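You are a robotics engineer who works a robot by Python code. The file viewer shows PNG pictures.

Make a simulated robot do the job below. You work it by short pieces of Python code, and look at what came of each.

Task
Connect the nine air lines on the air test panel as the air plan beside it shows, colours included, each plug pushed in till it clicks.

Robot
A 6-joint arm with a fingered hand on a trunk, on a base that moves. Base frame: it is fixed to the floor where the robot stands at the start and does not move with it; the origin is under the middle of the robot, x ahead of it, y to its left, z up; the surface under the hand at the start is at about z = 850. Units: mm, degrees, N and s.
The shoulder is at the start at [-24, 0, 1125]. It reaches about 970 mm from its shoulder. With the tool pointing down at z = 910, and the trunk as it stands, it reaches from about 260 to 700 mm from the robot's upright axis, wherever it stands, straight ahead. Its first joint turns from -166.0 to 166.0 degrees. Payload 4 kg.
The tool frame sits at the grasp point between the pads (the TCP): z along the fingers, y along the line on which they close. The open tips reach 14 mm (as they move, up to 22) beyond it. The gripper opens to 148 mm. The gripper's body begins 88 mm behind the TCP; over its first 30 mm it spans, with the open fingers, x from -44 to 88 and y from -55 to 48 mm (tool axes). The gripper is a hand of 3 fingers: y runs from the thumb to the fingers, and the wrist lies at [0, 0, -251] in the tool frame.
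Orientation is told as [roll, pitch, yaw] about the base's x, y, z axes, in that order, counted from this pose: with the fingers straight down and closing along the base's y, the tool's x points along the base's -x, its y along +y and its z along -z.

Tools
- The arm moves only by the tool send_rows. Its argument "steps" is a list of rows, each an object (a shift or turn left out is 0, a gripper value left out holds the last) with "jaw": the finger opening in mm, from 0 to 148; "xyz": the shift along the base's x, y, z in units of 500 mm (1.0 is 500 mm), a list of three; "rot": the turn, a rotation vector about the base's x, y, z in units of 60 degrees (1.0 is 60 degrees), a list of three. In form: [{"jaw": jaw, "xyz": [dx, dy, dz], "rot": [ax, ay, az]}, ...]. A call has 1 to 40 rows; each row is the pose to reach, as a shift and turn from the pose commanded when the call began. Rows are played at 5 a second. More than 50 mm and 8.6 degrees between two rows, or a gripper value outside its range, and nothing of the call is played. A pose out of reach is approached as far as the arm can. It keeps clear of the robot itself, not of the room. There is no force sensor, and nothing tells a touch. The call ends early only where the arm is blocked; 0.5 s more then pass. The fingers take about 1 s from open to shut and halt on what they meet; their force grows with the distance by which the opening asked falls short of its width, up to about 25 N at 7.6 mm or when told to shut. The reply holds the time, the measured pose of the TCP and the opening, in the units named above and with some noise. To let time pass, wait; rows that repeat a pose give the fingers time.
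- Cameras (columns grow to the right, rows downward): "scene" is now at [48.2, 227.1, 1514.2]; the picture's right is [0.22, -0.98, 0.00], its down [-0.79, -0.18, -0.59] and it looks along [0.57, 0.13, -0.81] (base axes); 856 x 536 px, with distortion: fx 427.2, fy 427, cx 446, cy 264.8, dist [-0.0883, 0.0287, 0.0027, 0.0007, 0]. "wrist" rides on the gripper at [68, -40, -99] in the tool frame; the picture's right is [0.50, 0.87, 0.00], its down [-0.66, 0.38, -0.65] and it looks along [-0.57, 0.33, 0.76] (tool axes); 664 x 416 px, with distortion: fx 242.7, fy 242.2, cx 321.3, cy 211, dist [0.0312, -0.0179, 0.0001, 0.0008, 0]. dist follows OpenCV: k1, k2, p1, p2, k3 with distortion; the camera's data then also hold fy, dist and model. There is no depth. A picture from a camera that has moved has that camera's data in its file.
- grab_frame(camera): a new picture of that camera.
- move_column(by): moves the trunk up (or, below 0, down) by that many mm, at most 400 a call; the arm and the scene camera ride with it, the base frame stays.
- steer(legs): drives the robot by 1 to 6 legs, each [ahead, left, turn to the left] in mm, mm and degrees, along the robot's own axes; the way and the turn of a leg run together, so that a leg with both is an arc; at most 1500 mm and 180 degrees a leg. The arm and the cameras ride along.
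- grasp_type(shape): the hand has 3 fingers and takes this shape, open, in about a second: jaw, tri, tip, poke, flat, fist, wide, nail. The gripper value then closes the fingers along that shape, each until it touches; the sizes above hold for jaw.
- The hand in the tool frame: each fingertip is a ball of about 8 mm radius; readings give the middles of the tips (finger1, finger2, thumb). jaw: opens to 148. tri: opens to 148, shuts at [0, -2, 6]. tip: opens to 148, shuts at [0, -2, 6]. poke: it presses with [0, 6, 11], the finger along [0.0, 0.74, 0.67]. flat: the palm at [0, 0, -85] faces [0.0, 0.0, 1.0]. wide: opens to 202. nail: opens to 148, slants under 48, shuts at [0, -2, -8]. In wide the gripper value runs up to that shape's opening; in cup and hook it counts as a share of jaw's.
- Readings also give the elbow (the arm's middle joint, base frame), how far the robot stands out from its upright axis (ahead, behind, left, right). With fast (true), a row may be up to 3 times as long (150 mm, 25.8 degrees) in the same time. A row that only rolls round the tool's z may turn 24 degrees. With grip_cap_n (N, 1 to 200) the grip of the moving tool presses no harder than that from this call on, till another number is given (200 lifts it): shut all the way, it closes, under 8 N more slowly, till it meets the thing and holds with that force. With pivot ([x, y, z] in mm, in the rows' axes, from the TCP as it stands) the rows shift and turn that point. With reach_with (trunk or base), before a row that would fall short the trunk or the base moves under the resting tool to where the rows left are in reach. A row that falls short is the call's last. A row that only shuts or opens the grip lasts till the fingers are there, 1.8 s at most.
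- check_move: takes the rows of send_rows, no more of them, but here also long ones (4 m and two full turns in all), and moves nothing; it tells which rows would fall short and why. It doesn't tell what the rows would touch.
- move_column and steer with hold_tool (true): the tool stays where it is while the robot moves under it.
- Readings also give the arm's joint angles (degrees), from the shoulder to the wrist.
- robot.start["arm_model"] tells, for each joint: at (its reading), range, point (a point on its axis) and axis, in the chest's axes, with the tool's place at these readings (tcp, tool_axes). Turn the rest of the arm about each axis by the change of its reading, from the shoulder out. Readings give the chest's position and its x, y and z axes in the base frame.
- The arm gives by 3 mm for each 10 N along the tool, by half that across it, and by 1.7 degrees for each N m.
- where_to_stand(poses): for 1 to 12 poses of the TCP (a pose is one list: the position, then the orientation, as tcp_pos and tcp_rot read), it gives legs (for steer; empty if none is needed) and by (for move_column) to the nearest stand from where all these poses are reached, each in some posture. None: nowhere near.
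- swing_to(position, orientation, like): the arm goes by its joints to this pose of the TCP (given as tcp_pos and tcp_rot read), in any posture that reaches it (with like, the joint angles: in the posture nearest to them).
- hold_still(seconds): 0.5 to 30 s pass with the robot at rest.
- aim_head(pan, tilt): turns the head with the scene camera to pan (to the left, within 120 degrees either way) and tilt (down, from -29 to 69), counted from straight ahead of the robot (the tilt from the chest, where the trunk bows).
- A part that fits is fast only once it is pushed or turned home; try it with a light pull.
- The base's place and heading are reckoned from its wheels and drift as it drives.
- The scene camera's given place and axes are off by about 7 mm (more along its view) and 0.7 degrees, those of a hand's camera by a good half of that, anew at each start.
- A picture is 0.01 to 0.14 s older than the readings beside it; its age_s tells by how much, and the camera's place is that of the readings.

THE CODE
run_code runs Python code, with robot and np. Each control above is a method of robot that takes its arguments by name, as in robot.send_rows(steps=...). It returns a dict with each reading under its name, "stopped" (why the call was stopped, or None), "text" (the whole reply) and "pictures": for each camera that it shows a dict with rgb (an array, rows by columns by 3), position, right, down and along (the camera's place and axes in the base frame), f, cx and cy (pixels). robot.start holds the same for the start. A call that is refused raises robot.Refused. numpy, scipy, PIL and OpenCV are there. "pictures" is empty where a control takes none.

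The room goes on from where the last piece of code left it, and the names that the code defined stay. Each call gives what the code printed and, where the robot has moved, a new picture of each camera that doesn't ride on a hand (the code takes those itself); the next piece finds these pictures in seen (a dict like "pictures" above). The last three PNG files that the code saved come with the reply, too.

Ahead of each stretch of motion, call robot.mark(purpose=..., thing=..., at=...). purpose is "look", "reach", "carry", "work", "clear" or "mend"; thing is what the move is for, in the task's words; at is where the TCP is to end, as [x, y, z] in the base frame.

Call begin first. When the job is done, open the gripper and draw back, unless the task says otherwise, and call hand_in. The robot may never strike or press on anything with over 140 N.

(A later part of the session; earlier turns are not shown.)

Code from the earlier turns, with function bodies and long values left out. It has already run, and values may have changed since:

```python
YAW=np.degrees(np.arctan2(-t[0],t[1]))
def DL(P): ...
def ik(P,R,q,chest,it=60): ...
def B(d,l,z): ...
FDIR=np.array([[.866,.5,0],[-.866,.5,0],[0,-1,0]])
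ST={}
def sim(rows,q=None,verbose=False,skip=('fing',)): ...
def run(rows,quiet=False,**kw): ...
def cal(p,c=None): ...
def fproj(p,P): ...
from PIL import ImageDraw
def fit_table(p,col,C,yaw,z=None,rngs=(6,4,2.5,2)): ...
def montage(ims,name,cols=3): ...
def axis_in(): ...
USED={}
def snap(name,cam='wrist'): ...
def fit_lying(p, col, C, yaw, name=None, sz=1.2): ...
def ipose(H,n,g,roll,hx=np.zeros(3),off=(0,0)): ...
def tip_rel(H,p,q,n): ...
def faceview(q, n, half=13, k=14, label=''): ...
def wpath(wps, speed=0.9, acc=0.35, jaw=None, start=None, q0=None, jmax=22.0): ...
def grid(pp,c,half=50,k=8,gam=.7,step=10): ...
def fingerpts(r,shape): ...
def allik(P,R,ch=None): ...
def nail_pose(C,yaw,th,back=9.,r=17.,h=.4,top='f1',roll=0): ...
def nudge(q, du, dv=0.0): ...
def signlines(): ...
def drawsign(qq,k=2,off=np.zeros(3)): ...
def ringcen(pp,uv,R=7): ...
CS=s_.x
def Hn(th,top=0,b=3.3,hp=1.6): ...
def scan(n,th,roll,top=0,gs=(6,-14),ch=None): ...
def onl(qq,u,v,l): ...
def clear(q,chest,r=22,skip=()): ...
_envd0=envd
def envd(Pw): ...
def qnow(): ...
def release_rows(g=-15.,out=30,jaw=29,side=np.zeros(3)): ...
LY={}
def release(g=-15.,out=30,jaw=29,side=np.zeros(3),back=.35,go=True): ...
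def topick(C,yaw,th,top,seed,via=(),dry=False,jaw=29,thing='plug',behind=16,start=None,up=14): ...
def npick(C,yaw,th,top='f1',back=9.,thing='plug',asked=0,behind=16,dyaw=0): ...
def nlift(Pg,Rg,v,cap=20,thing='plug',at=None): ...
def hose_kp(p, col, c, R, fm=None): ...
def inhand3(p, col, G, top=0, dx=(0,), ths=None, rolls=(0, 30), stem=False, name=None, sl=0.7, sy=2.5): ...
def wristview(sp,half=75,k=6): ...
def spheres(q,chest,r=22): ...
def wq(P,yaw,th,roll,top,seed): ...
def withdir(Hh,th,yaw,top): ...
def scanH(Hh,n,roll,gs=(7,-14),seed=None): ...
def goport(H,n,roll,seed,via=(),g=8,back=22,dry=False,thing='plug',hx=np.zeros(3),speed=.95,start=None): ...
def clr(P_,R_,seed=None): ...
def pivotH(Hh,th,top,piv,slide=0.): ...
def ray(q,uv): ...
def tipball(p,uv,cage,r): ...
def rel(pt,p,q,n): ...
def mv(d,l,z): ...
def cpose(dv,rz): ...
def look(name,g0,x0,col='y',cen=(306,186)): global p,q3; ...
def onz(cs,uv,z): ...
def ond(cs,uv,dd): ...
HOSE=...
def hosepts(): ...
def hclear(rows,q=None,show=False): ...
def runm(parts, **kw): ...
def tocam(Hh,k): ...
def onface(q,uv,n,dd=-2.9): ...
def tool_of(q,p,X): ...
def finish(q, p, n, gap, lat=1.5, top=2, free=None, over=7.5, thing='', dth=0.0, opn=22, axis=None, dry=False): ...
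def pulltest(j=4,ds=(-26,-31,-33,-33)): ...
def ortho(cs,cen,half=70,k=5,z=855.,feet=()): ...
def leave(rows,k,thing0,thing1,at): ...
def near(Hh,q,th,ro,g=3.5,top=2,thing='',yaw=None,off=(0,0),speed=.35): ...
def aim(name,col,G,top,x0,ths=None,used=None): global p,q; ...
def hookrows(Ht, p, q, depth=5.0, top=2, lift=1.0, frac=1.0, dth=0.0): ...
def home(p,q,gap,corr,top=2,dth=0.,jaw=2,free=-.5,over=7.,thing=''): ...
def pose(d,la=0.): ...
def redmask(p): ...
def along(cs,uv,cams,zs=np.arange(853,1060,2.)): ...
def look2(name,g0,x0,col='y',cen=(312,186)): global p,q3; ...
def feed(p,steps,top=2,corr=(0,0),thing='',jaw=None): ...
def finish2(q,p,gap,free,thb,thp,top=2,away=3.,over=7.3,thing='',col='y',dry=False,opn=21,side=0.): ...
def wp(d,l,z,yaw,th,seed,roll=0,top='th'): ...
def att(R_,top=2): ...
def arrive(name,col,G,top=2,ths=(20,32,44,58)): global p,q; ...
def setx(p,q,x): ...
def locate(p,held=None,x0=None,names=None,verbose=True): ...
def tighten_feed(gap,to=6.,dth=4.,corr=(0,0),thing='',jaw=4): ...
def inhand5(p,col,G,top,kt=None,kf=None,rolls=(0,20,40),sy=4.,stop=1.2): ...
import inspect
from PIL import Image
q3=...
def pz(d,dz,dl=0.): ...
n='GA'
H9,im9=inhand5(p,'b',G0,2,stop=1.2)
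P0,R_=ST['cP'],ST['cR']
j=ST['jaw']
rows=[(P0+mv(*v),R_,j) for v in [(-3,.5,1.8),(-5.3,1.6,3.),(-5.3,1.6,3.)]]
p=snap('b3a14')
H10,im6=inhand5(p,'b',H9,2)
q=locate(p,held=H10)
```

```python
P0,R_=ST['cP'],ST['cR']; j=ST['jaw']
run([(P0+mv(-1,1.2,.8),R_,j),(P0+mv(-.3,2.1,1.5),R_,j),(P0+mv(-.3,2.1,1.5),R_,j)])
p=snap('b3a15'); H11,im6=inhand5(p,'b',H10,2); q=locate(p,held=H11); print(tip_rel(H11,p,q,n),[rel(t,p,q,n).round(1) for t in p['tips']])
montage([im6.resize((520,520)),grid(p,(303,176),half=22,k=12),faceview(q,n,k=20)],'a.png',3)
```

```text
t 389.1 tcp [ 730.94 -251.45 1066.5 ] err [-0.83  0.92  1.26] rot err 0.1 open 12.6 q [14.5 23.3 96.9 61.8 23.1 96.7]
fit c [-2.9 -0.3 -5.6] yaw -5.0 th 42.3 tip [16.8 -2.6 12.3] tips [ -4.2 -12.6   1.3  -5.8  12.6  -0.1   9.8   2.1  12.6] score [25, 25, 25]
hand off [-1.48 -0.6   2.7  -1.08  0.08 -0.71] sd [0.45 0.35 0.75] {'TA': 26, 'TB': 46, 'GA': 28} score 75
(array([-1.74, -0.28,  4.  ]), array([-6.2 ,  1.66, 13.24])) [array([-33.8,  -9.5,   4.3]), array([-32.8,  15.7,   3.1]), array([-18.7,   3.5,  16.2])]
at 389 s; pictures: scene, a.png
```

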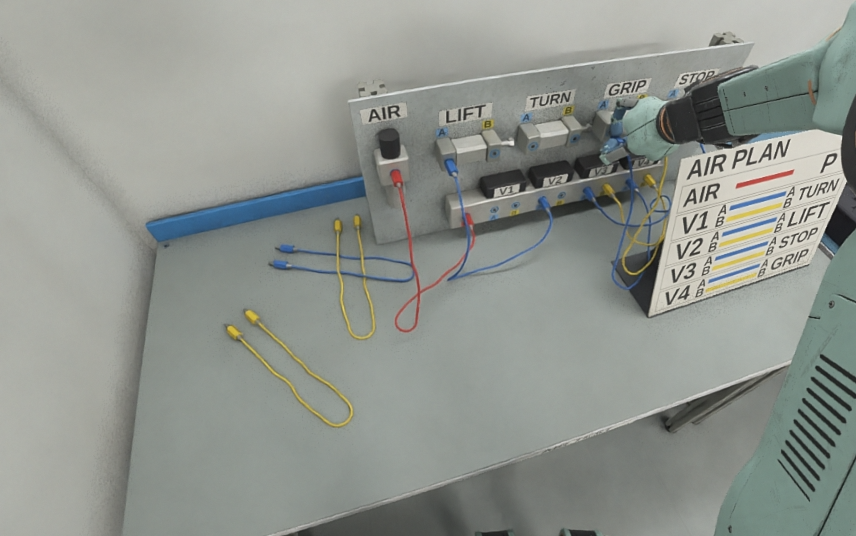

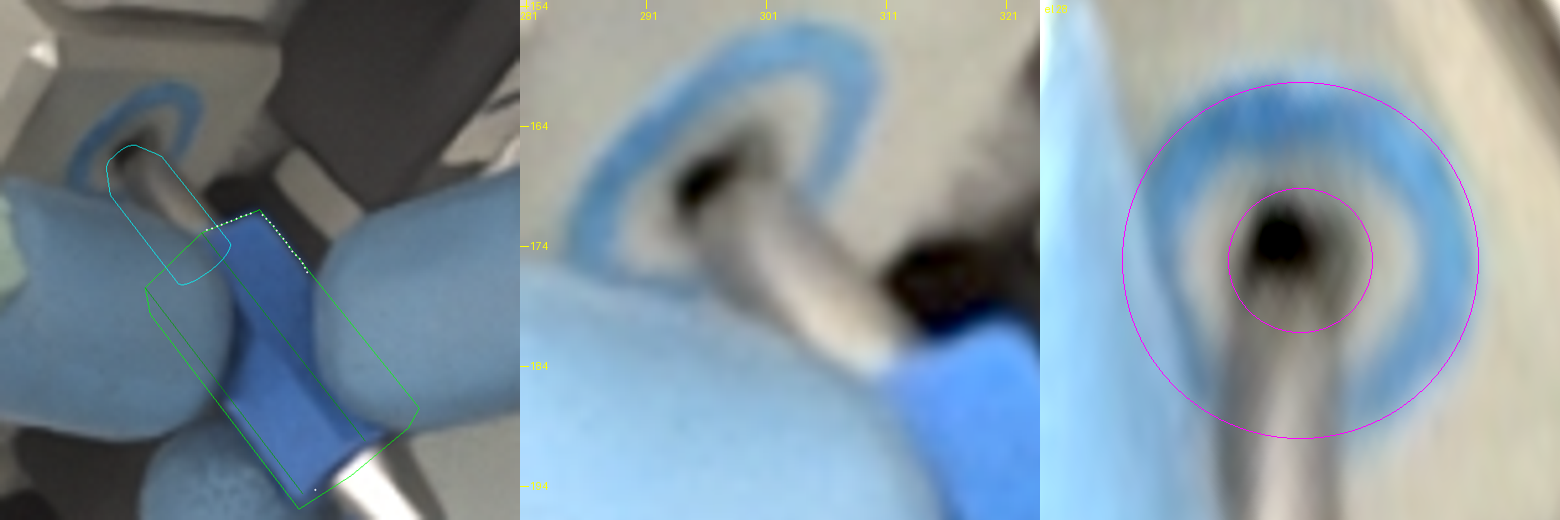

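```python
P0,R_=ST['cP'],ST['cR']; j=ST['jaw']
rows=[(P0+mv(*v),R_,j) for v in [(0,-.8,.1),(1.5,-.8,.1),(3.,-.8,.1),(4.2,-.8,0),(4.2,-.8,0)]]
robot.mark(purpose='work',thing='blue plug into GRIP A',at=[float(v) for v in rows[-1][0]])
run(rows); x=look2('b3a16',11,q['x'],col='b'); print(x)
H12,im6=inhand5(p,'b',H10,2); print(tip_rel(H12,p,q3,n))
```

```text
t 390.6 tcp [ 733.23 -250.78 1067.7 ] err [-2.74  2.44  2.46] rot err 0.1 open 13.2 q [14.4 23.7 96.2 61.  23.2 97.6]
GA gap 10.0 yaw -5.5 pitch -0.0 roll 1 score 28 rings {'TA': 26, 'TB': 44, 'GA': 30, 'GB': 12} hand off [-2.06 -0.08  1.8 ]
[array([-29.8, -11.2,   3.2]), array([-27.9,  14.6,   2.7]), array([-22. ,   3.2,  15.8])]
[10.04 -5.51 -0.05  1.45  0.01  0.03]
fit c [-1.7 -1.1 -5.1] yaw -7.1 th 40.8 tip [18.3 -4.5 12.2] tips [ -4.6 -13.3   1.4  -5.9  12.5  -0.5   2.1   2.8  12.7] score [26, 26, 26]
(array([ 2.88, -2.24,  4.37]), array([-7.78,  3.36,  3.59]))
at 391 s; pictures: scene, a.png
```

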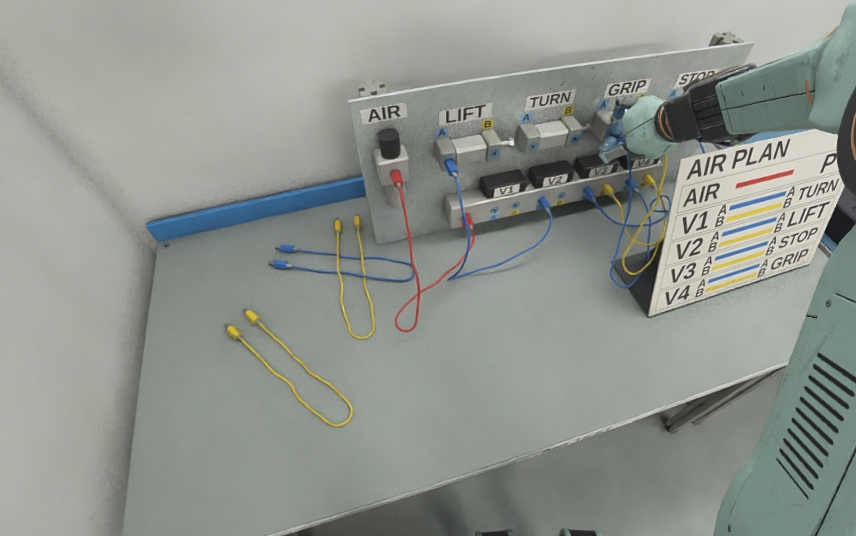

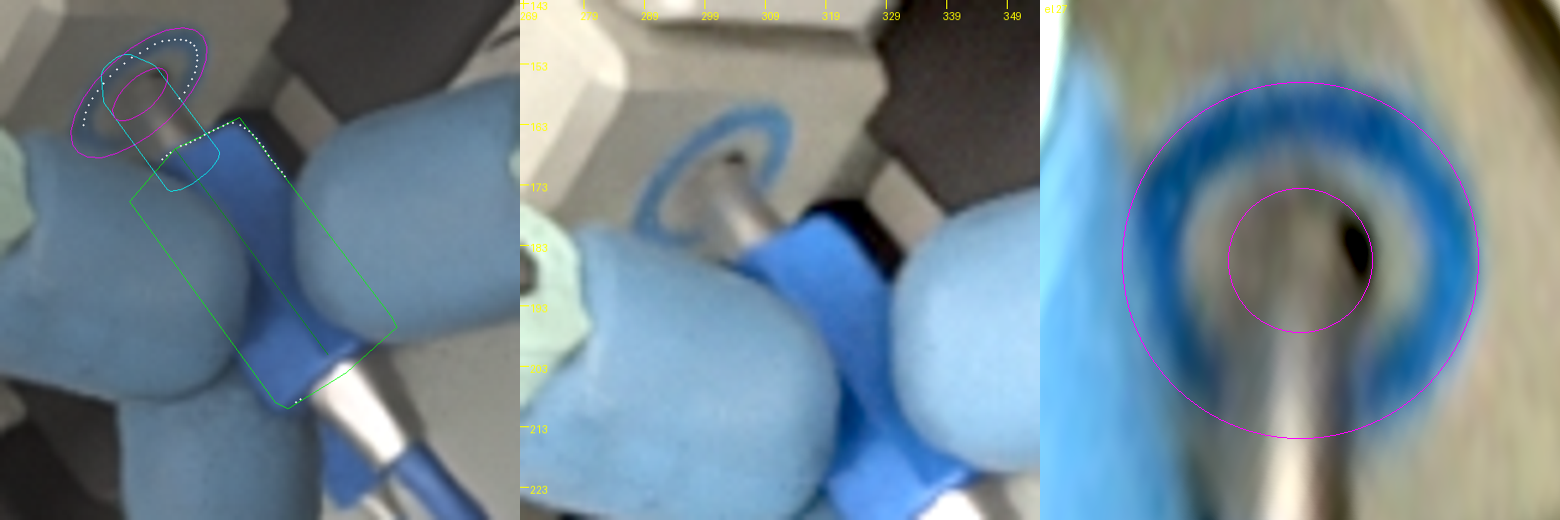

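```python
run([(ST['cP'],ST['cR'],4)],quiet=True,grip_cap_n=200)
feed(p,[(1.5,1),(3.2,2),(4.6,2.5)],corr=(-1.7,-1.7),thing='blue plug into GRIP A')
x=look2('b3a17',6,q['x'],col='b'); print(x)
a,b=finish2(q3,p,x[0],[-1.8,-.3,1.8],41,44,top=2,thing='blue plug into GRIP A',dry=True)
for r_ in a+b: print(DL(r_[0]),r_[2],clr(*r_[:2])[:3])
```

```text
[(-4, 'cyl', 'fing1t'), (14, 'sign', 'hand-150'), (29, 'plugs', 'fing4a'), (36, 'panel', 'fing2t')]
t 392.4 tcp [ 738.3  -253.36 1065.7 ] err [-2.37  1.59  1.72] rot err 0.23 open 12.3 q [14.6 24.1 97.  69.8 22.6 88.7]
[ 13.8   6.4  -9.2 -12.1   4.8  -8.8   0.6  -7.2 -13.3]
GA gap 7.3 yaw 0.3 pitch -2.6 roll 1 score 27 rings {'TA': 28, 'TB': 38, 'GA': 22, 'GB': 14} hand off [-2.26  0.53  2.21]
[array([-25.4, -12.3,   1.8]), array([-23.9,  13.6,   1.3]), array([-18.9,   1.4,  13.8])]
[ 7.34  0.29 -2.59  1.49  0.1   0.04]
from [-23.8   0.6   0.6] 46.5 clear [(2, 'cyl', 'fing1t'), (16, 'sign', 'hand-140')] [(6, 'cyl', 'fing2t'), (15, 'sign', 'hand-140')] [(0, 'cyl', 'fing1t'), (17, 'sign', 'hand-140'), (33, 'plugs', 'fing3a')]
[ 740.21 -255.47 1064.71] 12 [(-3, 'cyl', 'fing1t'), (14, 'sign', 'hand-150'), (29, 'plugs', 'fing4a')]
[ 739.01 -255.38 1066.11] 21 [(-1, 'cyl', 'fing1t'), (14, 'sign', 'hand-150'), (30, 'plugs', 'fing4a')]
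[ 733.67 -255.35 1065.63] 21 [(2, 'cyl', 'fing1t'), (16, 'sign', 'hand-140'), (33, 'plugs', 'fing3a')]
[ 727.11 -255.42 1062.91] 21 [(6, 'cyl', 'fing2t'), (15, 'sign', 'hand-140'), (37, 'plugs', 'fing3a')]
[ 727.11 -255.42 1062.91] 8 [(6, 'cyl', 'fing2t'), (15, 'sign', 'hand-140'), (37, 'plugs', 'fing3a')]
[ 728.64 -255.29 1065.85] 8 [(5, 'cyl', 'fing1t'), (17, 'sign', 'hand-140'), (36, 'plugs', 'fing3a')]
[ 732.23 -255.33 1065.79] 8 [(3, 'cyl', 'fing1t'), (16, 'sign', 'hand-140'), (34, 'plugs', 'fing3a')]
[ 735.8  -255.37 1065.76] 8 [(0, 'cyl', 'fing1t'), (18, 'sign', 'hand-140'), (32, 'plugs', 'fing3a')]
[ 739.34 -255.4  1065.76] 8 [(-3, 'cyl', 'fing1t'), (20, 'sign', 'hand-150'), (30, 'plugs', 'fing4a')]
[ 742.87 -255.44 1065.76] 8 [(-4, 'cyl', 'fing1t'), (23, 'sign', 'hand-150'), (27, 'plugs', 'fing4a')]
[ 742.87 -255.44 1065.76] 8 [(-4, 'cyl', 'fing1t'), (23, 'sign', 'hand-150'), (27, 'plugs', 'fing4a')]
at 392 s; pictures: scene, a.png
```

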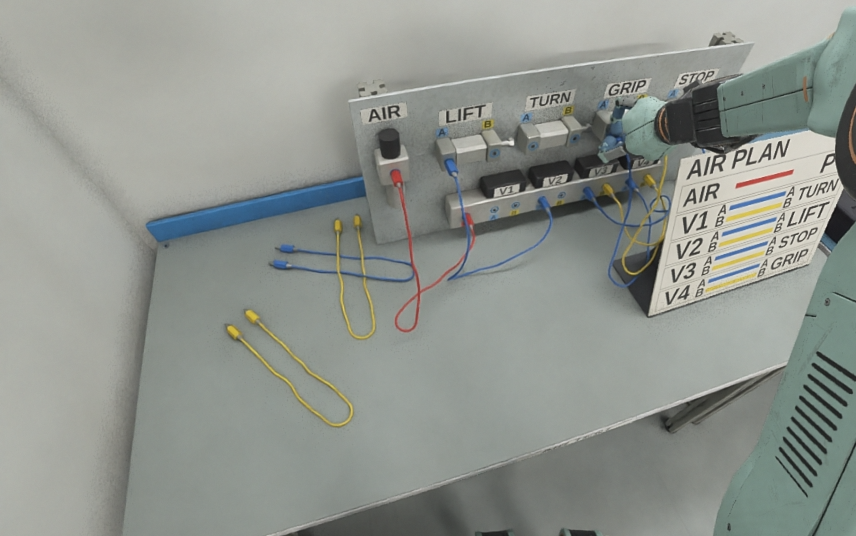

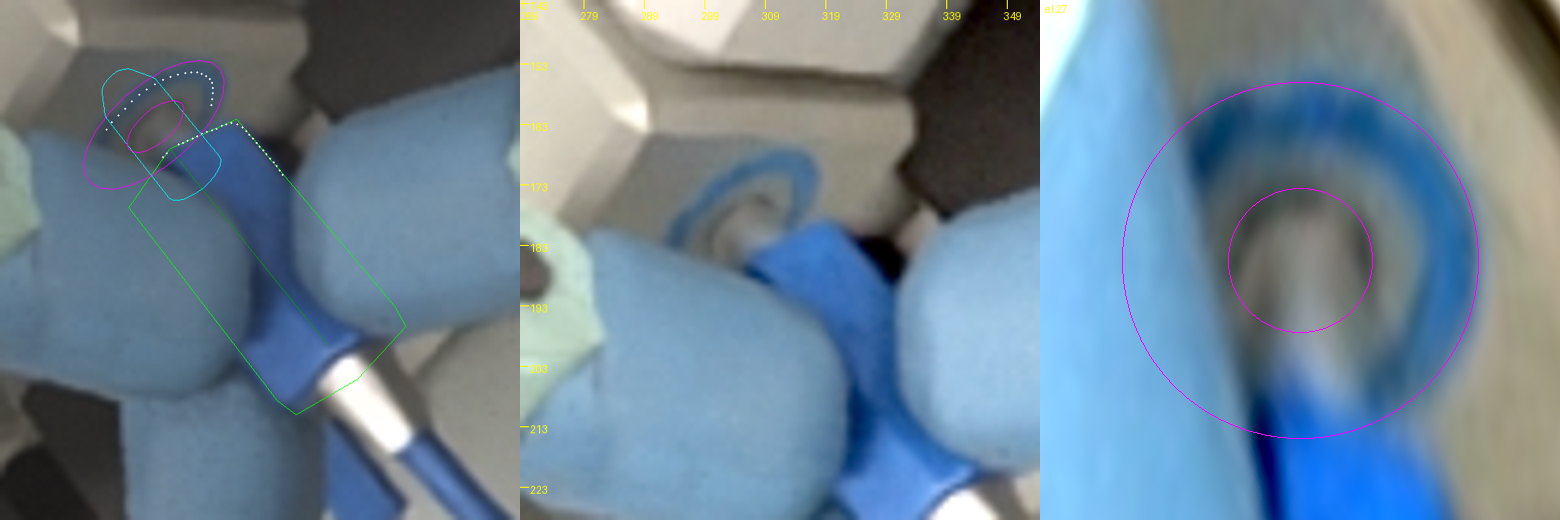

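```python
finish2(q3,p,x[0],[-1.8,-.1,2.4],42,45,top=2,over=6.8,thing='blue plug into GRIP A')
x=look2('b3a18',0.5,[-8,.5,3],col='b'); print(x)
```

```text
from [-23.8   0.8   1.2] 46.5 clear [(2, 'cyl', 'fing1t'), (15, 'sign', 'hand-140')] [(6, 'cyl', 'fing2t'), (13, 'sign', 'hand-140')] [(0, 'cyl', 'fing1t'), (15, 'sign', 'hand-150'), (32, 'plugs', 'fing3a')]
t 395.6 tcp [ 734.96 -254.75 1067.8 ] err [-7.45  0.89  2.67] rot err 0.46 open 11.3 q [14.5 24.2 95.8 62.8 22.9 95.8]
[ 11.9   7.4  -7.9 -12.4   8.3  -8.8  -0.1  -8.7 -11.5]
GA gap -2.4 yaw -5.3 pitch 9.8 roll 13 score 46 rings {'TA': 21, 'TB': 42, 'GB': 13} hand off [-5.41 -2.52 -0.51]
[array([-26.1, -14.6,  -1.9]), array([-28. ,   9.7,  -2. ]), array([-17.7,  -2.4,  12.1])]
[-2.39 -5.34  9.77 13.12 -2.77 -0.15]
at 396 s; pictures: scene, a.png
```

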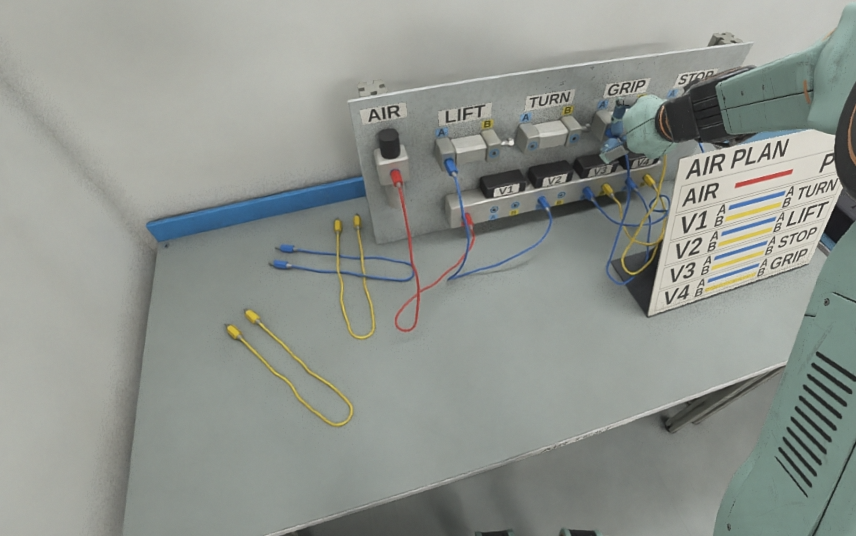

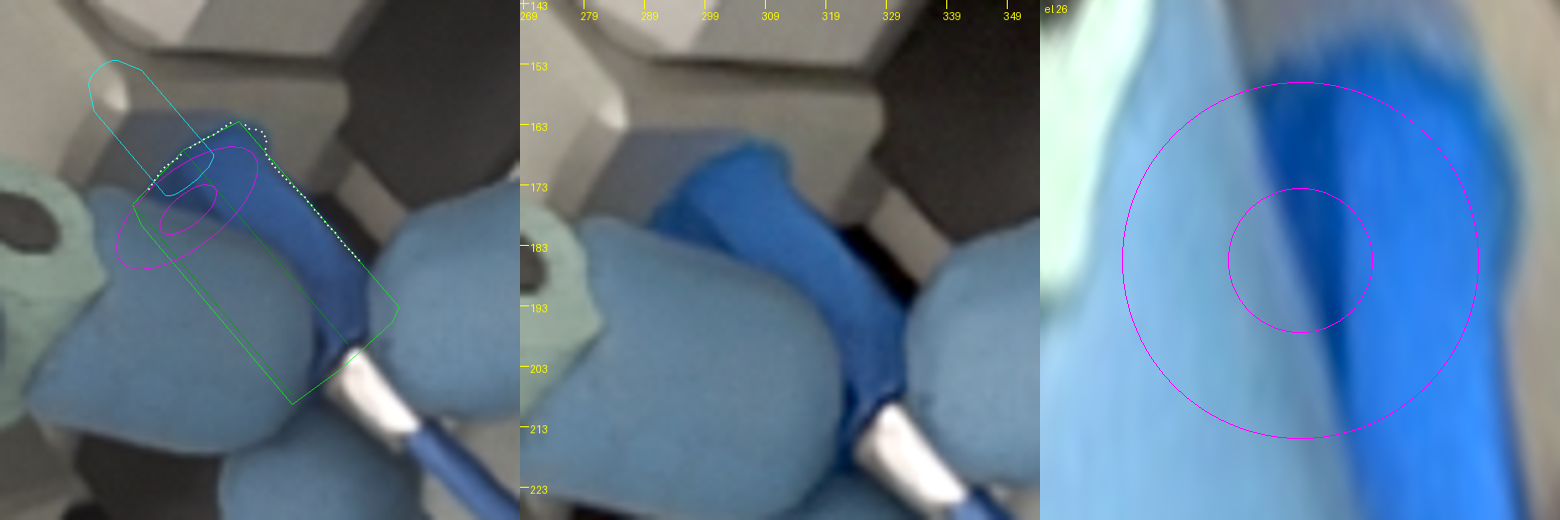

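```python
pulltest(4,(-27,-31,-33.5,-33.5)); x=look2('b3a19',.5,[-1,0,2],col='b'); print(x)
```

```text
t 397.1 tcp [ 730.63 -253.86 1067.6 ] err [-0.28  1.65  2.47] rot err 0.23 open 8.9 q [14.9 23.4 97.4 65.2 22.8 92.9]
[  9.7   4.7 -10.1  -8.5   5.5  -9.7  -0.1  -8.7 -11.5]
GA gap -1.1 yaw -3.4 pitch 6.1 roll 7 score 52 rings {'TA': 12, 'TB': 48} hand off [-0.17 -3.24  0.64]
[array([-32.3, -12.8,   2.9]), array([-32.7,   5.4,   1.7]), array([-23.9,  -2.7,  13.2])]
[-1.1  -3.4   6.07  6.98 -3.08 -0.06]
at 397 s; pictures: scene, a.png
```

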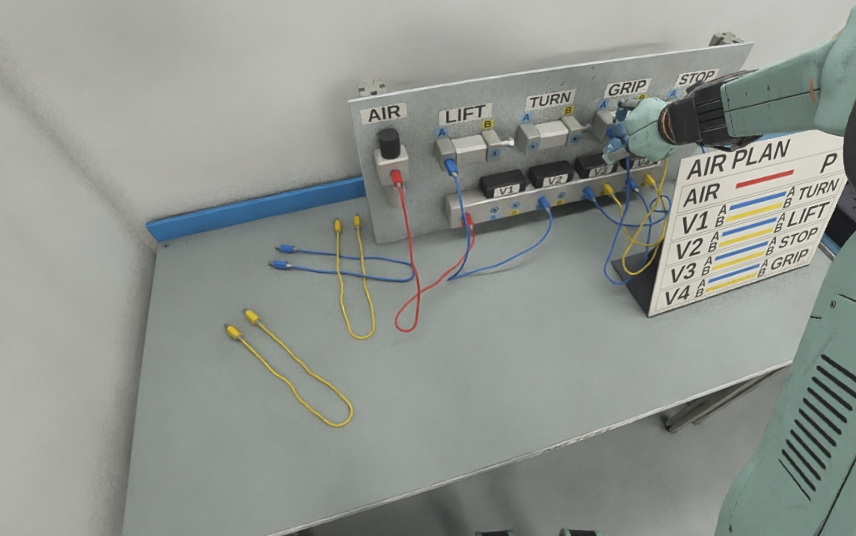

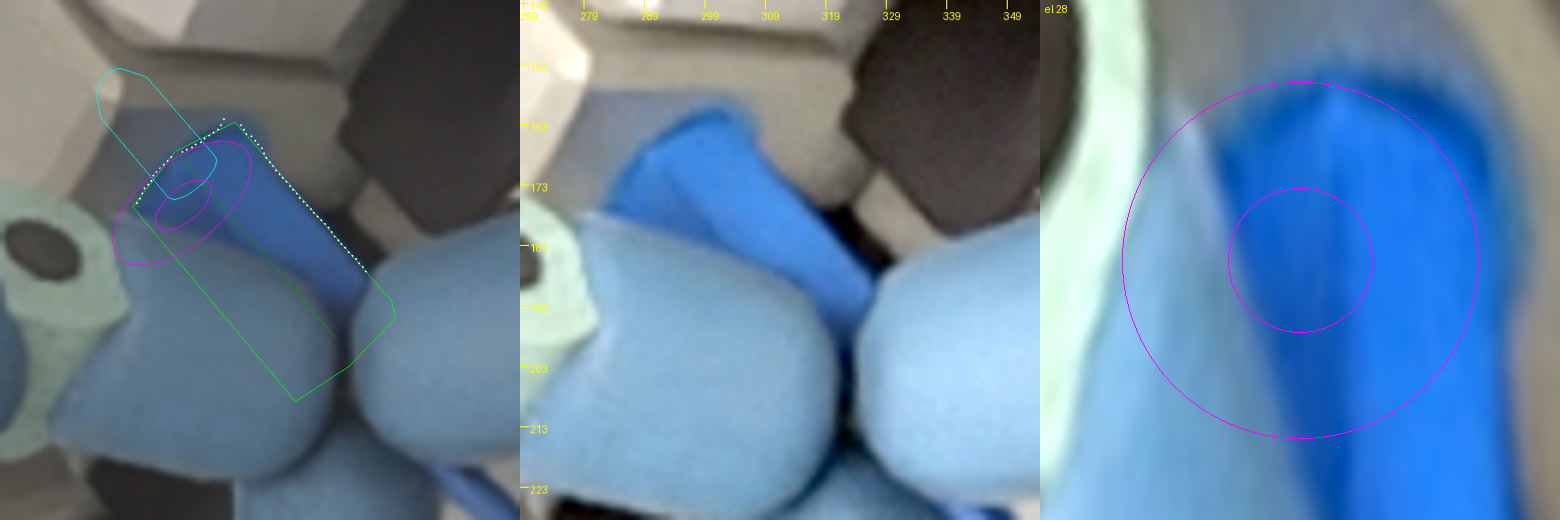

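```python
USED['GA']=1
s=seen['scene']; cs=cal(s,CS)
for nm_,col in [('Y1a','y'),('Y1b','y'),('Y2a','y'),('Y2b','y'),('B1a','b'),('B1b','b')]:
    f=fit_table(cs,col,*LY[nm_]); print(nm_,DL(f[0]),round(f[1]-YAW),round(f[3],2),len(f[2]))
C,yw=LY['Y1b']; Pg,Rg=nail_pose(C,yw+13,39,back=7.5,top='th')
for q_ in allik(Pg,Rg): print(q_.round(),clear(q_,ST['ch'],r=21)[:4])
ortho(cs,(660,260),half=270,k=2,feet=[(Pg,Rg,27,(255,0,255))]).save('a.png')
for th_ in (38,45,52): print(th_,[scan('2B',th_,r,top=2) for r in (0,10,20)])
```

```text
Y1a [674.2  469.23 859.92] 35 0.43 29
Y1b [697.18 436.   859.92] 34 0.53 25
Y2a [866.15 253.06 859.92] -8 0.48 19
Y2b [866.44 211.5  859.92] -6 0.42 18
B1a [802.02 375.7  859.92] 62 0.16 23
B1b [839.5  360.18 859.92] 64 0.39 24
[-48.  50.  88. 104.   5.  61.] [(-4, 'table', 'fing1a'), (175, 'panel', 'cam'), (179, 'plugs', 'fore'), (186, 'reg', 'wrist')]
38 [((13, 'sign', 'wrist'), [9, 34, 103, 90, 16, 71]), ((25, 'cyl', 'cam'), [5, 33, 106, 131, 8, 26]), ((25, 'cyl', 'cam'), [1, 33, 109, 20, -12, 134])]
45 [((9, 'sign', 'wrist'), [10, 34, 108, 120, 22, 40]), ((34, 'panel', 'fing2t'), [6, 33, 110, 149, 19, 8]), ((34, 'panel', 'fing2t'), [3, 33, 112, -1, -22, 154])]
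52 [((13, 'sign', 'wrist'), [11, 35, 111, 134, 31, 25]), ((38, 'panel', 'fing2t'), [8, 34, 114, 153, 30, 2]), ((38, 'panel', 'fing2t'), [5, 35, 115, -10, -32, 160])]
at 397 s; pictures: a.png
```

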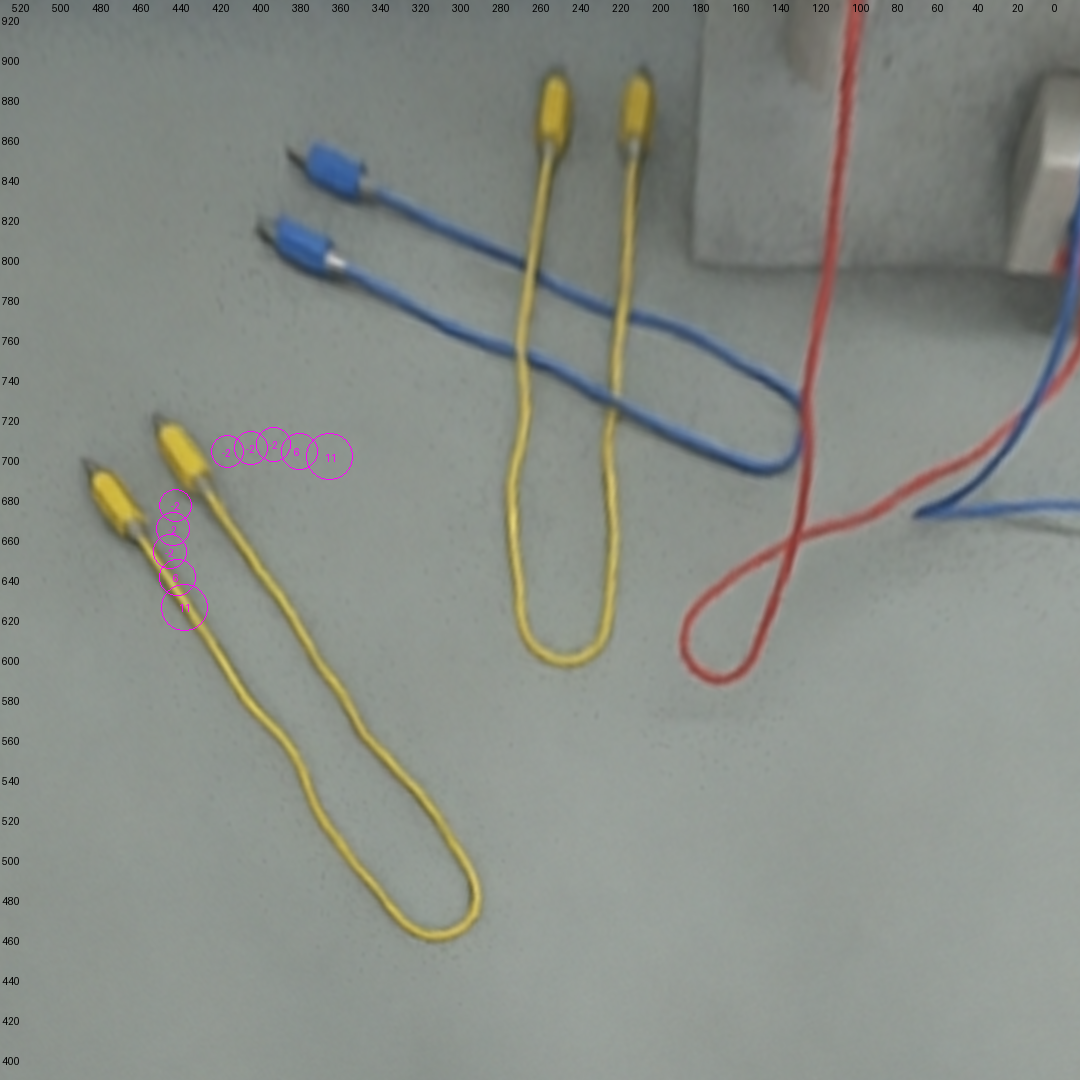

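```python
def scan2(n,th,roll,top,gs=(6,-14),r=14.5):
    out=[]
    for q_ in allik(*ipose(Hn(th,top),n,gs[0],roll)):
        w={}
        for g in gs:
            q2,e=ik(*ipose(Hn(th,top),n,g,roll),q_,ST['ch'])
            for c in clear(q2,ST['ch'],r=r): w[c[1]]=min(w.get(c[1],(999,)),(c[0],c[2]))
        out.append((q_.round().astype(int).tolist(),{k:v for k,v in w.items() if v[0]<25}))
    return out
for th_ in (38,46,54):
    for r in (0,8,16,25): print(th_,r,scan2('2B',th_,r,0)[:1])
print()
for th_ in (33,39,45):
  for dy in (8,15,22):
    Pg,Rg=nail_pose(C,yw+dy,th_,back=7.5,top='f1'); print(th_,dy,[q_.round().tolist() for q_ in allik(Pg,Rg)])
```

```text
38 0 [([9, 34, 103, -90, -16, 131], {'manif': (-10, 'fing1a'), 'plugs': (-3, 'fing2t'), 'sign': (13, 'wrist')})]
38 8 [([6, 33, 106, -62, -9, 100], {'manif': (-10, 'fing1a'), 'plugs': (-3, 'fing2t')})]
38 16 [([3, 32, 108, 0, -9, 35], {'manif': (-10, 'fing1a'), 'plugs': (-2, 'fing2t')})]
38 25 [([-1, 33, 109, 33, -16, 0], {'manif': (-10, 'fing1a'), 'plugs': (2, 'fing2t')})]
46 0 [([10, 34, 108, -57, -23, 97], {'manif': (-6, 'fing1a'), 'plugs': (-3, 'fing2t'), 'sign': (9, 'wrist')})]
46 8 [([7, 33, 110, -36, -21, 73], {'manif': (-6, 'fing1a'), 'plugs': (-2, 'fing2t')})]
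46 16 [([4, 33, 112, -13, -21, 47], {'manif': (-6, 'fing1a'), 'plugs': (-1, 'fing2t')})]
46 25 [([1, 34, 114, 8, -26, 23], {'manif': (-6, 'fing1a'), 'plugs': (3, 'fing2t')})]
54 0 [([11, 36, 112, -43, -34, 82], {'plugs': (-3, 'fing2t'), 'sign': (11, 'cable'), 'manif': (-2, 'fing1a')})]
54 8 [([9, 35, 114, -30, -33, 66], {'plugs': (-2, 'fing2t'), 'manif': (-2, 'fing1a')})]
54 16 [([6, 35, 115, -17, -34, 49], {'plugs': (1, 'fing2t'), 'manif': (-2, 'fing1a')})]
54 25 [([4, 35, 117, -4, -38, 32], {'plugs': (5, 'fing2t'), 'manif': (-2, 'fing1a')})]

33 8 [[-50.0, 51.0, 84.0, -4.0, 8.0, 54.0]]
33 15 [[-49.0, 51.0, 83.0, 24.0, 10.0, 19.0]]
33 22 [[-47.0, 52.0, 81.0, 36.0, 15.0, 0.0]]
39 8 [[-50.0, 50.0, 89.0, -18.0, -3.0, 68.0], [-50.0, 50.0, 89.0, 161.0, 3.0, -111.0]]
39 15 [[-48.0, 50.0, 88.0, -85.0, -6.0, 127.0], [-48.0, 50.0, 88.0, 95.0, 6.0, -52.0]]
39 22 [[-46.0, 51.0, 86.0, 78.0, 12.0, -42.0], [-46.0, 51.0, 86.0, -101.0, -12.0, 137.0]]
45 8 [[-49.0, 50.0, 93.0, -10.0, -13.0, 60.0]]
45 15 [[-47.0, 50.0, 92.0, -40.0, -13.0, 83.0], [-47.0, 50.0, 92.0, 140.0, 13.0, -97.0]]
45 22 [[-45.0, 51.0, 90.0, -65.0, -16.0, 101.0], [-45.0, 51.0, 90.0, 115.0, 16.0, -79.0]]
at 397 s; pictures: none, as the robot has not moved
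```

```python
print({k:np.array([DL(x) if abs(x[1]-0)>1e9 else x for x in v]).round() for k,v in HOSE.items()})
def ovl(cs,pts,box,k):
    im=Image.fromarray(cs['rgb'][box[1]:box[3],box[0]:box[2]]).resize(((box[2]-box[0])*k,(box[3]-box[1])*k),Image.BICUBIC); d=ImageDraw.Draw(im)
    for u_,v_ in fproj(cs,pts): x_,y_=(u_-box[0]+.5)*k,(v_-box[1]+.5)*k; d.ellipse([x_-1.5,y_-1.5,x_+1.5,y_+1.5],fill=(255,0,255))
    return im
ovl(cs,hosepts()[0],(380,150,700,350),4).save('a.png')
for r in (0,10,20,30,40):
    P1,R1=ipose(Hn(39,0),'2B',0,r); q_=allik(P1,R1)[0]; print(r,q_.round(),end=' '); hclear([(P1,R1,13)],q=q_)
```

```text
{'LA': array([[ 722,   44, 1068],
       [ 700,   43, 1045],
       [ 672,   40, 1000],
       [ 655,   38,  955],
       [ 630,   42,  895],
       [ 600,   52,  860],
       [ 585,   40,  855]]), 'AIR': array([[ 722,  134, 1068],
       [ 695,  134, 1040],
       [ 665,  135,  995],
       [ 640,  136,  960],
       [ 610,  136,  925],
       [ 588,  148,  905],
       [ 569,  158,  891],
       [ 567,  172,  889],
       [ 585,  180,  897],
       [ 598,  163,  922],
       [ 618,  120,  919],
       [ 650,   56,  923],
       [ 700,   10,  925]]), '2A': array([[ 722, -148,  928],
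       [ 690, -142,  905],
       [ 655, -115,  870],
       [ 620,  -55,  855]])}
0 [  8.  34. 103. -86. -16. 127.] hoses {'LA': (141, 'cam', 0), 'AIR': (145, 'fing4t', 0), '2A': (8, 'fing2t', 0)}
10 [  5.  33. 106. -46.  -9.  83.] hoses {'LA': (123, 'cam', 0), 'AIR': (127, 'cam', 0), '2A': (7, 'fing2t', 0)}
20 [  1.  33. 108.  17. -12.  17.] hoses {'LA': (108, 'cam', 0), 'AIR': (105, 'cam', 0), '2A': (5, 'fing3t', 0)}
30 [ -2.  34. 110.  38. -22.  -6.] hoses {'LA': (97, 'cam', 0), 'AIR': (83, 'cam', 0), '2A': (3, 'fing3t', 0)}
40 [ -6.  36. 110.  45. -33. -16.] hoses {'LA': (91, 'cam', 0), 'AIR': (65, 'cam', 0), '2A': (-1, 'fing4t', 0)}
at 397 s; pictures: a.png
```

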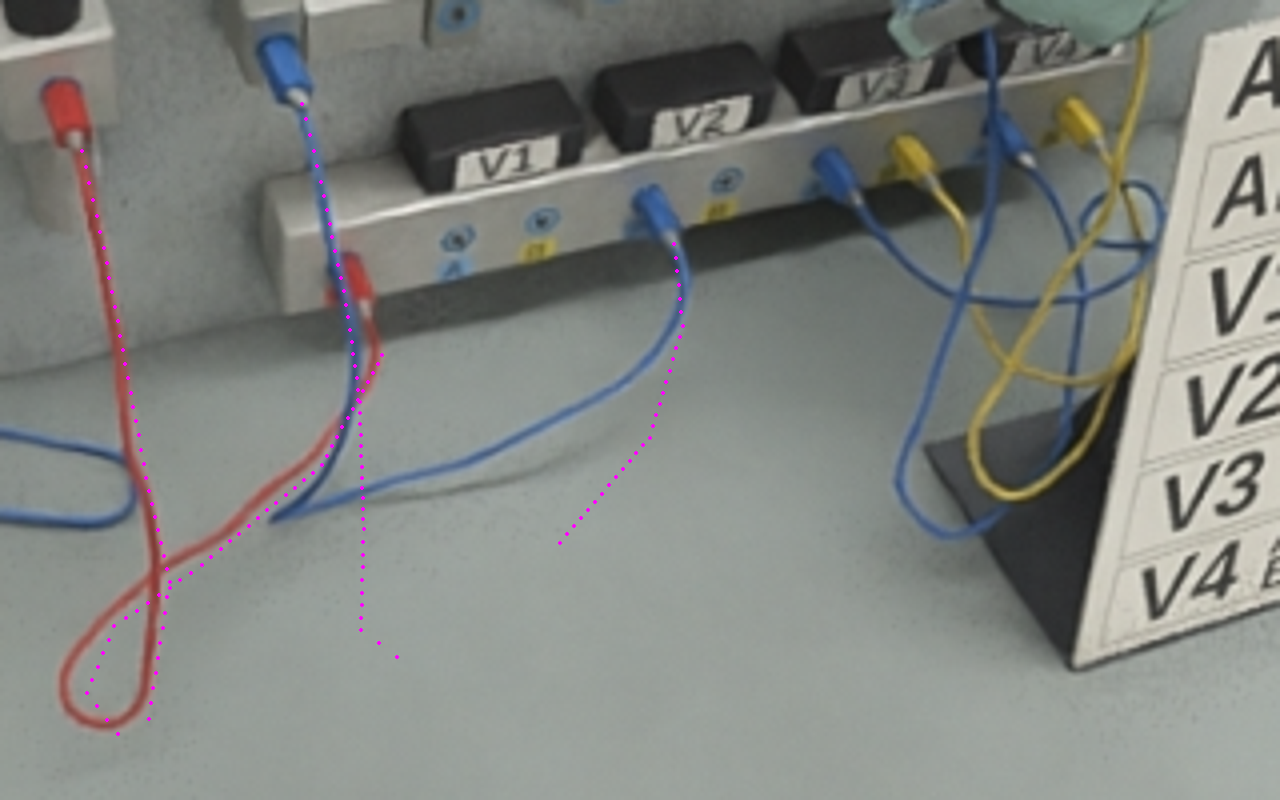

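```python
HOSE['LA']=[(722,44,1068),(700,43,1045),(680,42,1000),(665,45,950),(655,62,900),(652,72,880)]
HOSE['2A']=[(722,-148,928),(700,-146,915),(680,-120,890),(665,-50,868),(660,20,868),(652,72,880)]
HOSE['GA']=[(721,-255,1068),(700,-250,1045),(675,-240,1000),(640,-225,940),(590,-215,890),(565,-225,875),(575,-260,865)]
C,yw=LY['Y1b']; DY=12
P0,R_=ST['cP'],ST['cR']; u=ST['u']
rel_rows=[(P0+u*1.5-axis_in()*.5,R_,17),(P0+u*14-axis_in()*4,R_,22)]
Pg,Rg=nail_pose(C,yw+DY,40,back=7.5,top='f1'); Pa=Pg+[0,0,17]; print([q_.round() for q_ in allik(Pa,Rg)])
qa=ik(Pa,Rg,np.array([-49,48,89,-50,-5,95.]),ST['ch'])[0]; print(qa)
via=[(B(712,-228,1092),[52,24,102]),(B(650,-130,1085),[30,22,105]),(B(560,40,1040),[0,18,100]),(B(560,230,985),[-30,8,98]),(B(655,390,925),None),(Pa+B(-3,-3,22),None),(Pa,qa)]
rows=wpath(via,speed=.95,jaw=27,start=rel_rows[-1]); rows[-1]=(Pa,Rg,27)
rows=rel_rows+rows
sim(rows,verbose=True); hclear(rows[2:]); print([att(r_[1],0) for r_ in rows[::3]])
```

```text
[array([-49.,  48.,  90., -67.,  -5., 113.]), array([-49.,  48.,  90., 112.,   5., -66.])]
[-48.62  48.32  89.62 -66.99  -4.57 112.87]
0 [ 730.41 -255.43 1066.62] [15.09 23.52 97.47 66.28 23.13 91.88] 0.0 1 (11, 'sign', 'hand-140')
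1 [ 726.91 -254.74 1079.11] [15.29 22.1  97.55 63.57 23.85 94.73] 0.0 3 (14, 'sign', 'hand-130')
2 [ 720.25 -242.32 1088.66] [14.28 19.93 98.55 57.32 23.98 99.52] 0.0 6 (16, 'sign', 'hand-120')
3 [ 707.37 -220.3  1091.88] [ 12.46  17.17 100.97  49.65  23.95 102.51] 0.0 8 (19, 'sign', 'hand-110')
4 [ 686.49 -187.92 1090.11] [  9.69  13.49 105.42  41.76  23.36 104.04] 0.0 8 (34, 'sign', 'hand-101')
5 [ 664.83 -154.33 1087.36] [  6.55   9.85 110.14  34.86  22.56 104.81] 0.0 7 (61, 'sign', 'hand-101')
6 [ 646.02 -123.42 1084.22] [  3.34   6.83 114.17  28.69  21.86 104.97] 0.0 6 (89, 'sign', 'hand-101')
7 [ 626.67  -94.91 1079.11] [  0.2    4.2  118.03  23.24  21.27 104.47] 0.0 5 (117, 'sign', 'hand-101')
8 [ 607.17  -67.77 1072.32] [ -2.99   1.94 121.73  18.32  20.71 103.6 ] 0.0 5 (144, 'sign', 'hand-101')
9 [ 589.55  -41.63 1064.72] [ -6.33   0.19 124.99  13.75  20.15 102.59] 0.0 5 (160, 'cyl', 'cam')
10 [ 575.12  -16.16 1056.85] [ -9.86  -0.94 127.61   9.41  19.56 101.59] 0.0 4 (155, 'plugs', 'cam')
11 [ 564.94    9.07 1049.04] [-13.58  -1.33 129.47   5.23  18.91 100.66] 0.0 4 (149, 'plugs', 'cam')
12 [ 560.16   34.62 1041.5 ] [-17.48  -0.87 130.39   0.95  18.17 100.03] 0.0 4 (148, 'plugs', 'cam')
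13 [ 560.     61.01 1034.22] [-21.45   0.32 130.54  -3.43  17.22  99.62] 0.0 4 (151, 'plugs', 'cam')
14 [ 560.     88.01 1026.8 ] [-25.35   1.71 130.6   -7.82  15.99  99.21] 0.0 4 (147, 'plugs', 'cam')
15 [ 560.    115.73 1019.11] [-29.13   3.33 130.52 -12.24  14.52  98.82] 0.0 4 (151, 'plugs', 'cam')
16 [ 560.    144.33 1011.04] [-32.77   5.22 130.23 -16.73  12.89  98.46] 0.0 4 (163, 'plugs', 'cam')
17 [ 560.    174.01 1002.41] [-36.26   7.42 129.66 -21.4   11.15  98.23] 0.0 5 (167, 'plugs', 'hand-92')
18 [560.   205.03 993.  ] [-39.58   9.96 128.72 -26.14   9.35  98.  ] 0.0 5 (170, 'plugs', 'hand-92')
19 [560.41 238.   982.36] [-42.79  12.98 127.21 -31.1    7.6   97.94] 0.0 5 (178, 'plugs', 'hand-101')
20 [572.7  278.43 968.84] [-45.7   17.9  123.24 -36.78   5.63  99.05] 0.0 6 (177, 'table', 'hand-92')
21 [595.77 316.58 955.49] [-47.44  23.51 117.55 -42.     3.82 101.29] 0.0 6 (161, 'table', 'hand-92')
22 [623.19 351.76 942.11] [-48.43  29.23 111.08 -46.71   2.11 103.72] 0.0 6 (144, 'table', 'hand-92')
23 [651.5  385.61 927.2 ] [-49.02  35.12 104.1  -48.9    0.28 103.29] 0.0 7 (126, 'table', 'hand-92')
24 [680.36 418.71 911.76] [-49.38  41.17  96.5  -57.52  -1.63 108.6 ] 0.0 9 (106, 'table', 'hand-92')
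25 [698.34 437.02 891.55] [-49.06  46.1   91.07 -63.58  -3.55 111.28] 0.0 6 (84, 'table', 'hand-92')
26 [700.11 438.79 874.62] [-48.62  48.32  89.62 -66.97  -4.58 112.85] 0.0 3 (67, 'table', 'hand-92')
rows 27 end q [-48.62  48.32  89.62 -66.97  -4.58 112.85] max dq 9 max err 0.0 clear (11, 'sign', 'hand-140', 0)
hoses {'LA': (99, 'fing2a', 12), 'AIR': (77, 'fing2b', 17), '2A': (158, 'fing2b', 0), 'GA': (15, 'fing0a', 0)}
['lean 45 head -128 roll 40', 'lean 41 head -117 roll 38', 'lean 33 head -88 roll 33', 'lean 28 head -62 roll 26', 'lean 25 head -38 roll 18', 'lean 25 head -14 roll 12', 'lean 27 head 10 roll 7', 'lean 31 head 29 roll 3', 'lean 39 head 40 roll 1']
at 397 s; pictures: none, as the robot has not moved
```

```python
leave(rows,3,'blue plug in GRIP A','yellow plug for V2 B',Pg)
p=snap('y1b0'); r_=fit_lying(p,'y',C,yw)
if r_: C,yw,im=r_; montage([im,Image.fromarray(p['rgb']).resize((940,589))],'a.png',2)
else: Image.fromarray(p['rgb']).resize((1328,832)).save('a.png')
```

```text
t 403.5 tcp [698.46 440.12 875.3 ] err [-1.65  1.33  0.68] rot err 0.12 open 26.0 q [-48.8  47.9  90.2 -62.2  -4.6 108.2]
plug [696.64 433.63 861.14] yaw 34.7 edges 82 28 True rms 0.33
at 403 s; pictures: scene, a.png
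```

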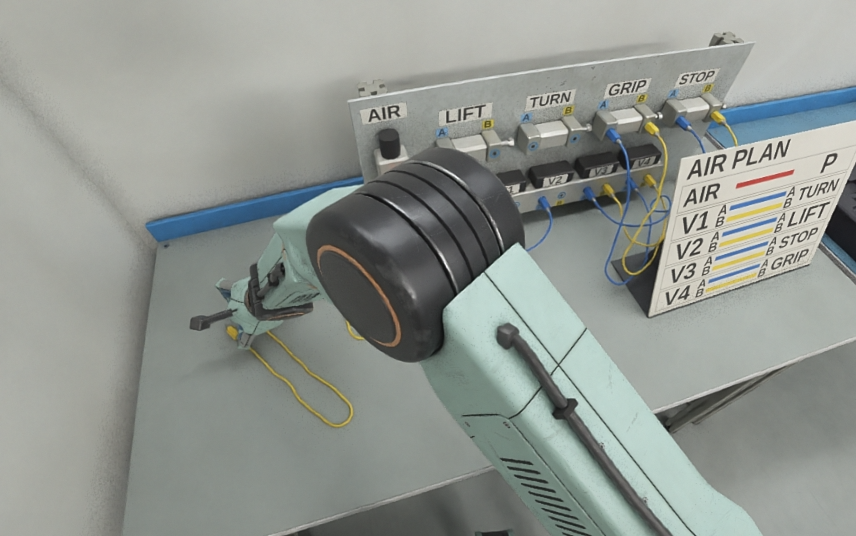

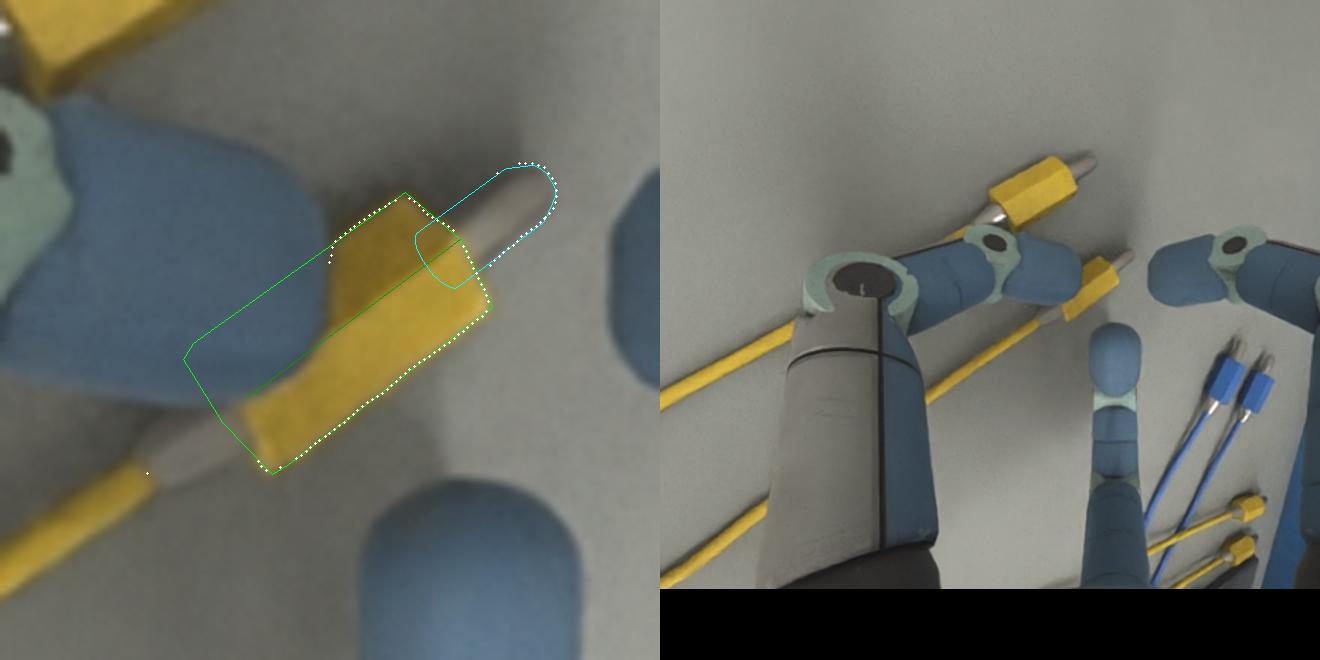

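```python
Pg,Rg,G=npick(C,yw,38.5,'f1',back=7.5,thing='yellow plug for V2 B',asked=11.3,behind=2,dyaw=12)
p=snap('y1b1'); Hh,im=inhand5(p,'y',G,0,sy=8)
montage([im,grid(p,(330,186),half=50,k=7)],'a.png',2)
```

```text
t 405.3 tcp [699.13 436.79 858.  ] err [-0.48  0.01  1.06] rot err 0.08 open 13.2 q [-48.   49.9  88.4 -85.   -5.5 129.1]
closed [  7.5   3.6 -11.5 -11.3   9.2  -8.2   0.3 -13.4  -8.5]
fit c [-1.1 -1.2 -4. ] yaw -4.1 th 38.5 tip [19.7 -3.2 12.6] tips [  2.6   2.7  11.6  -4.9 -12.7   1.5  -7.9  12.5  -0.5] score [38, 38, 38]
at 405 s; pictures: scene, a.png
```

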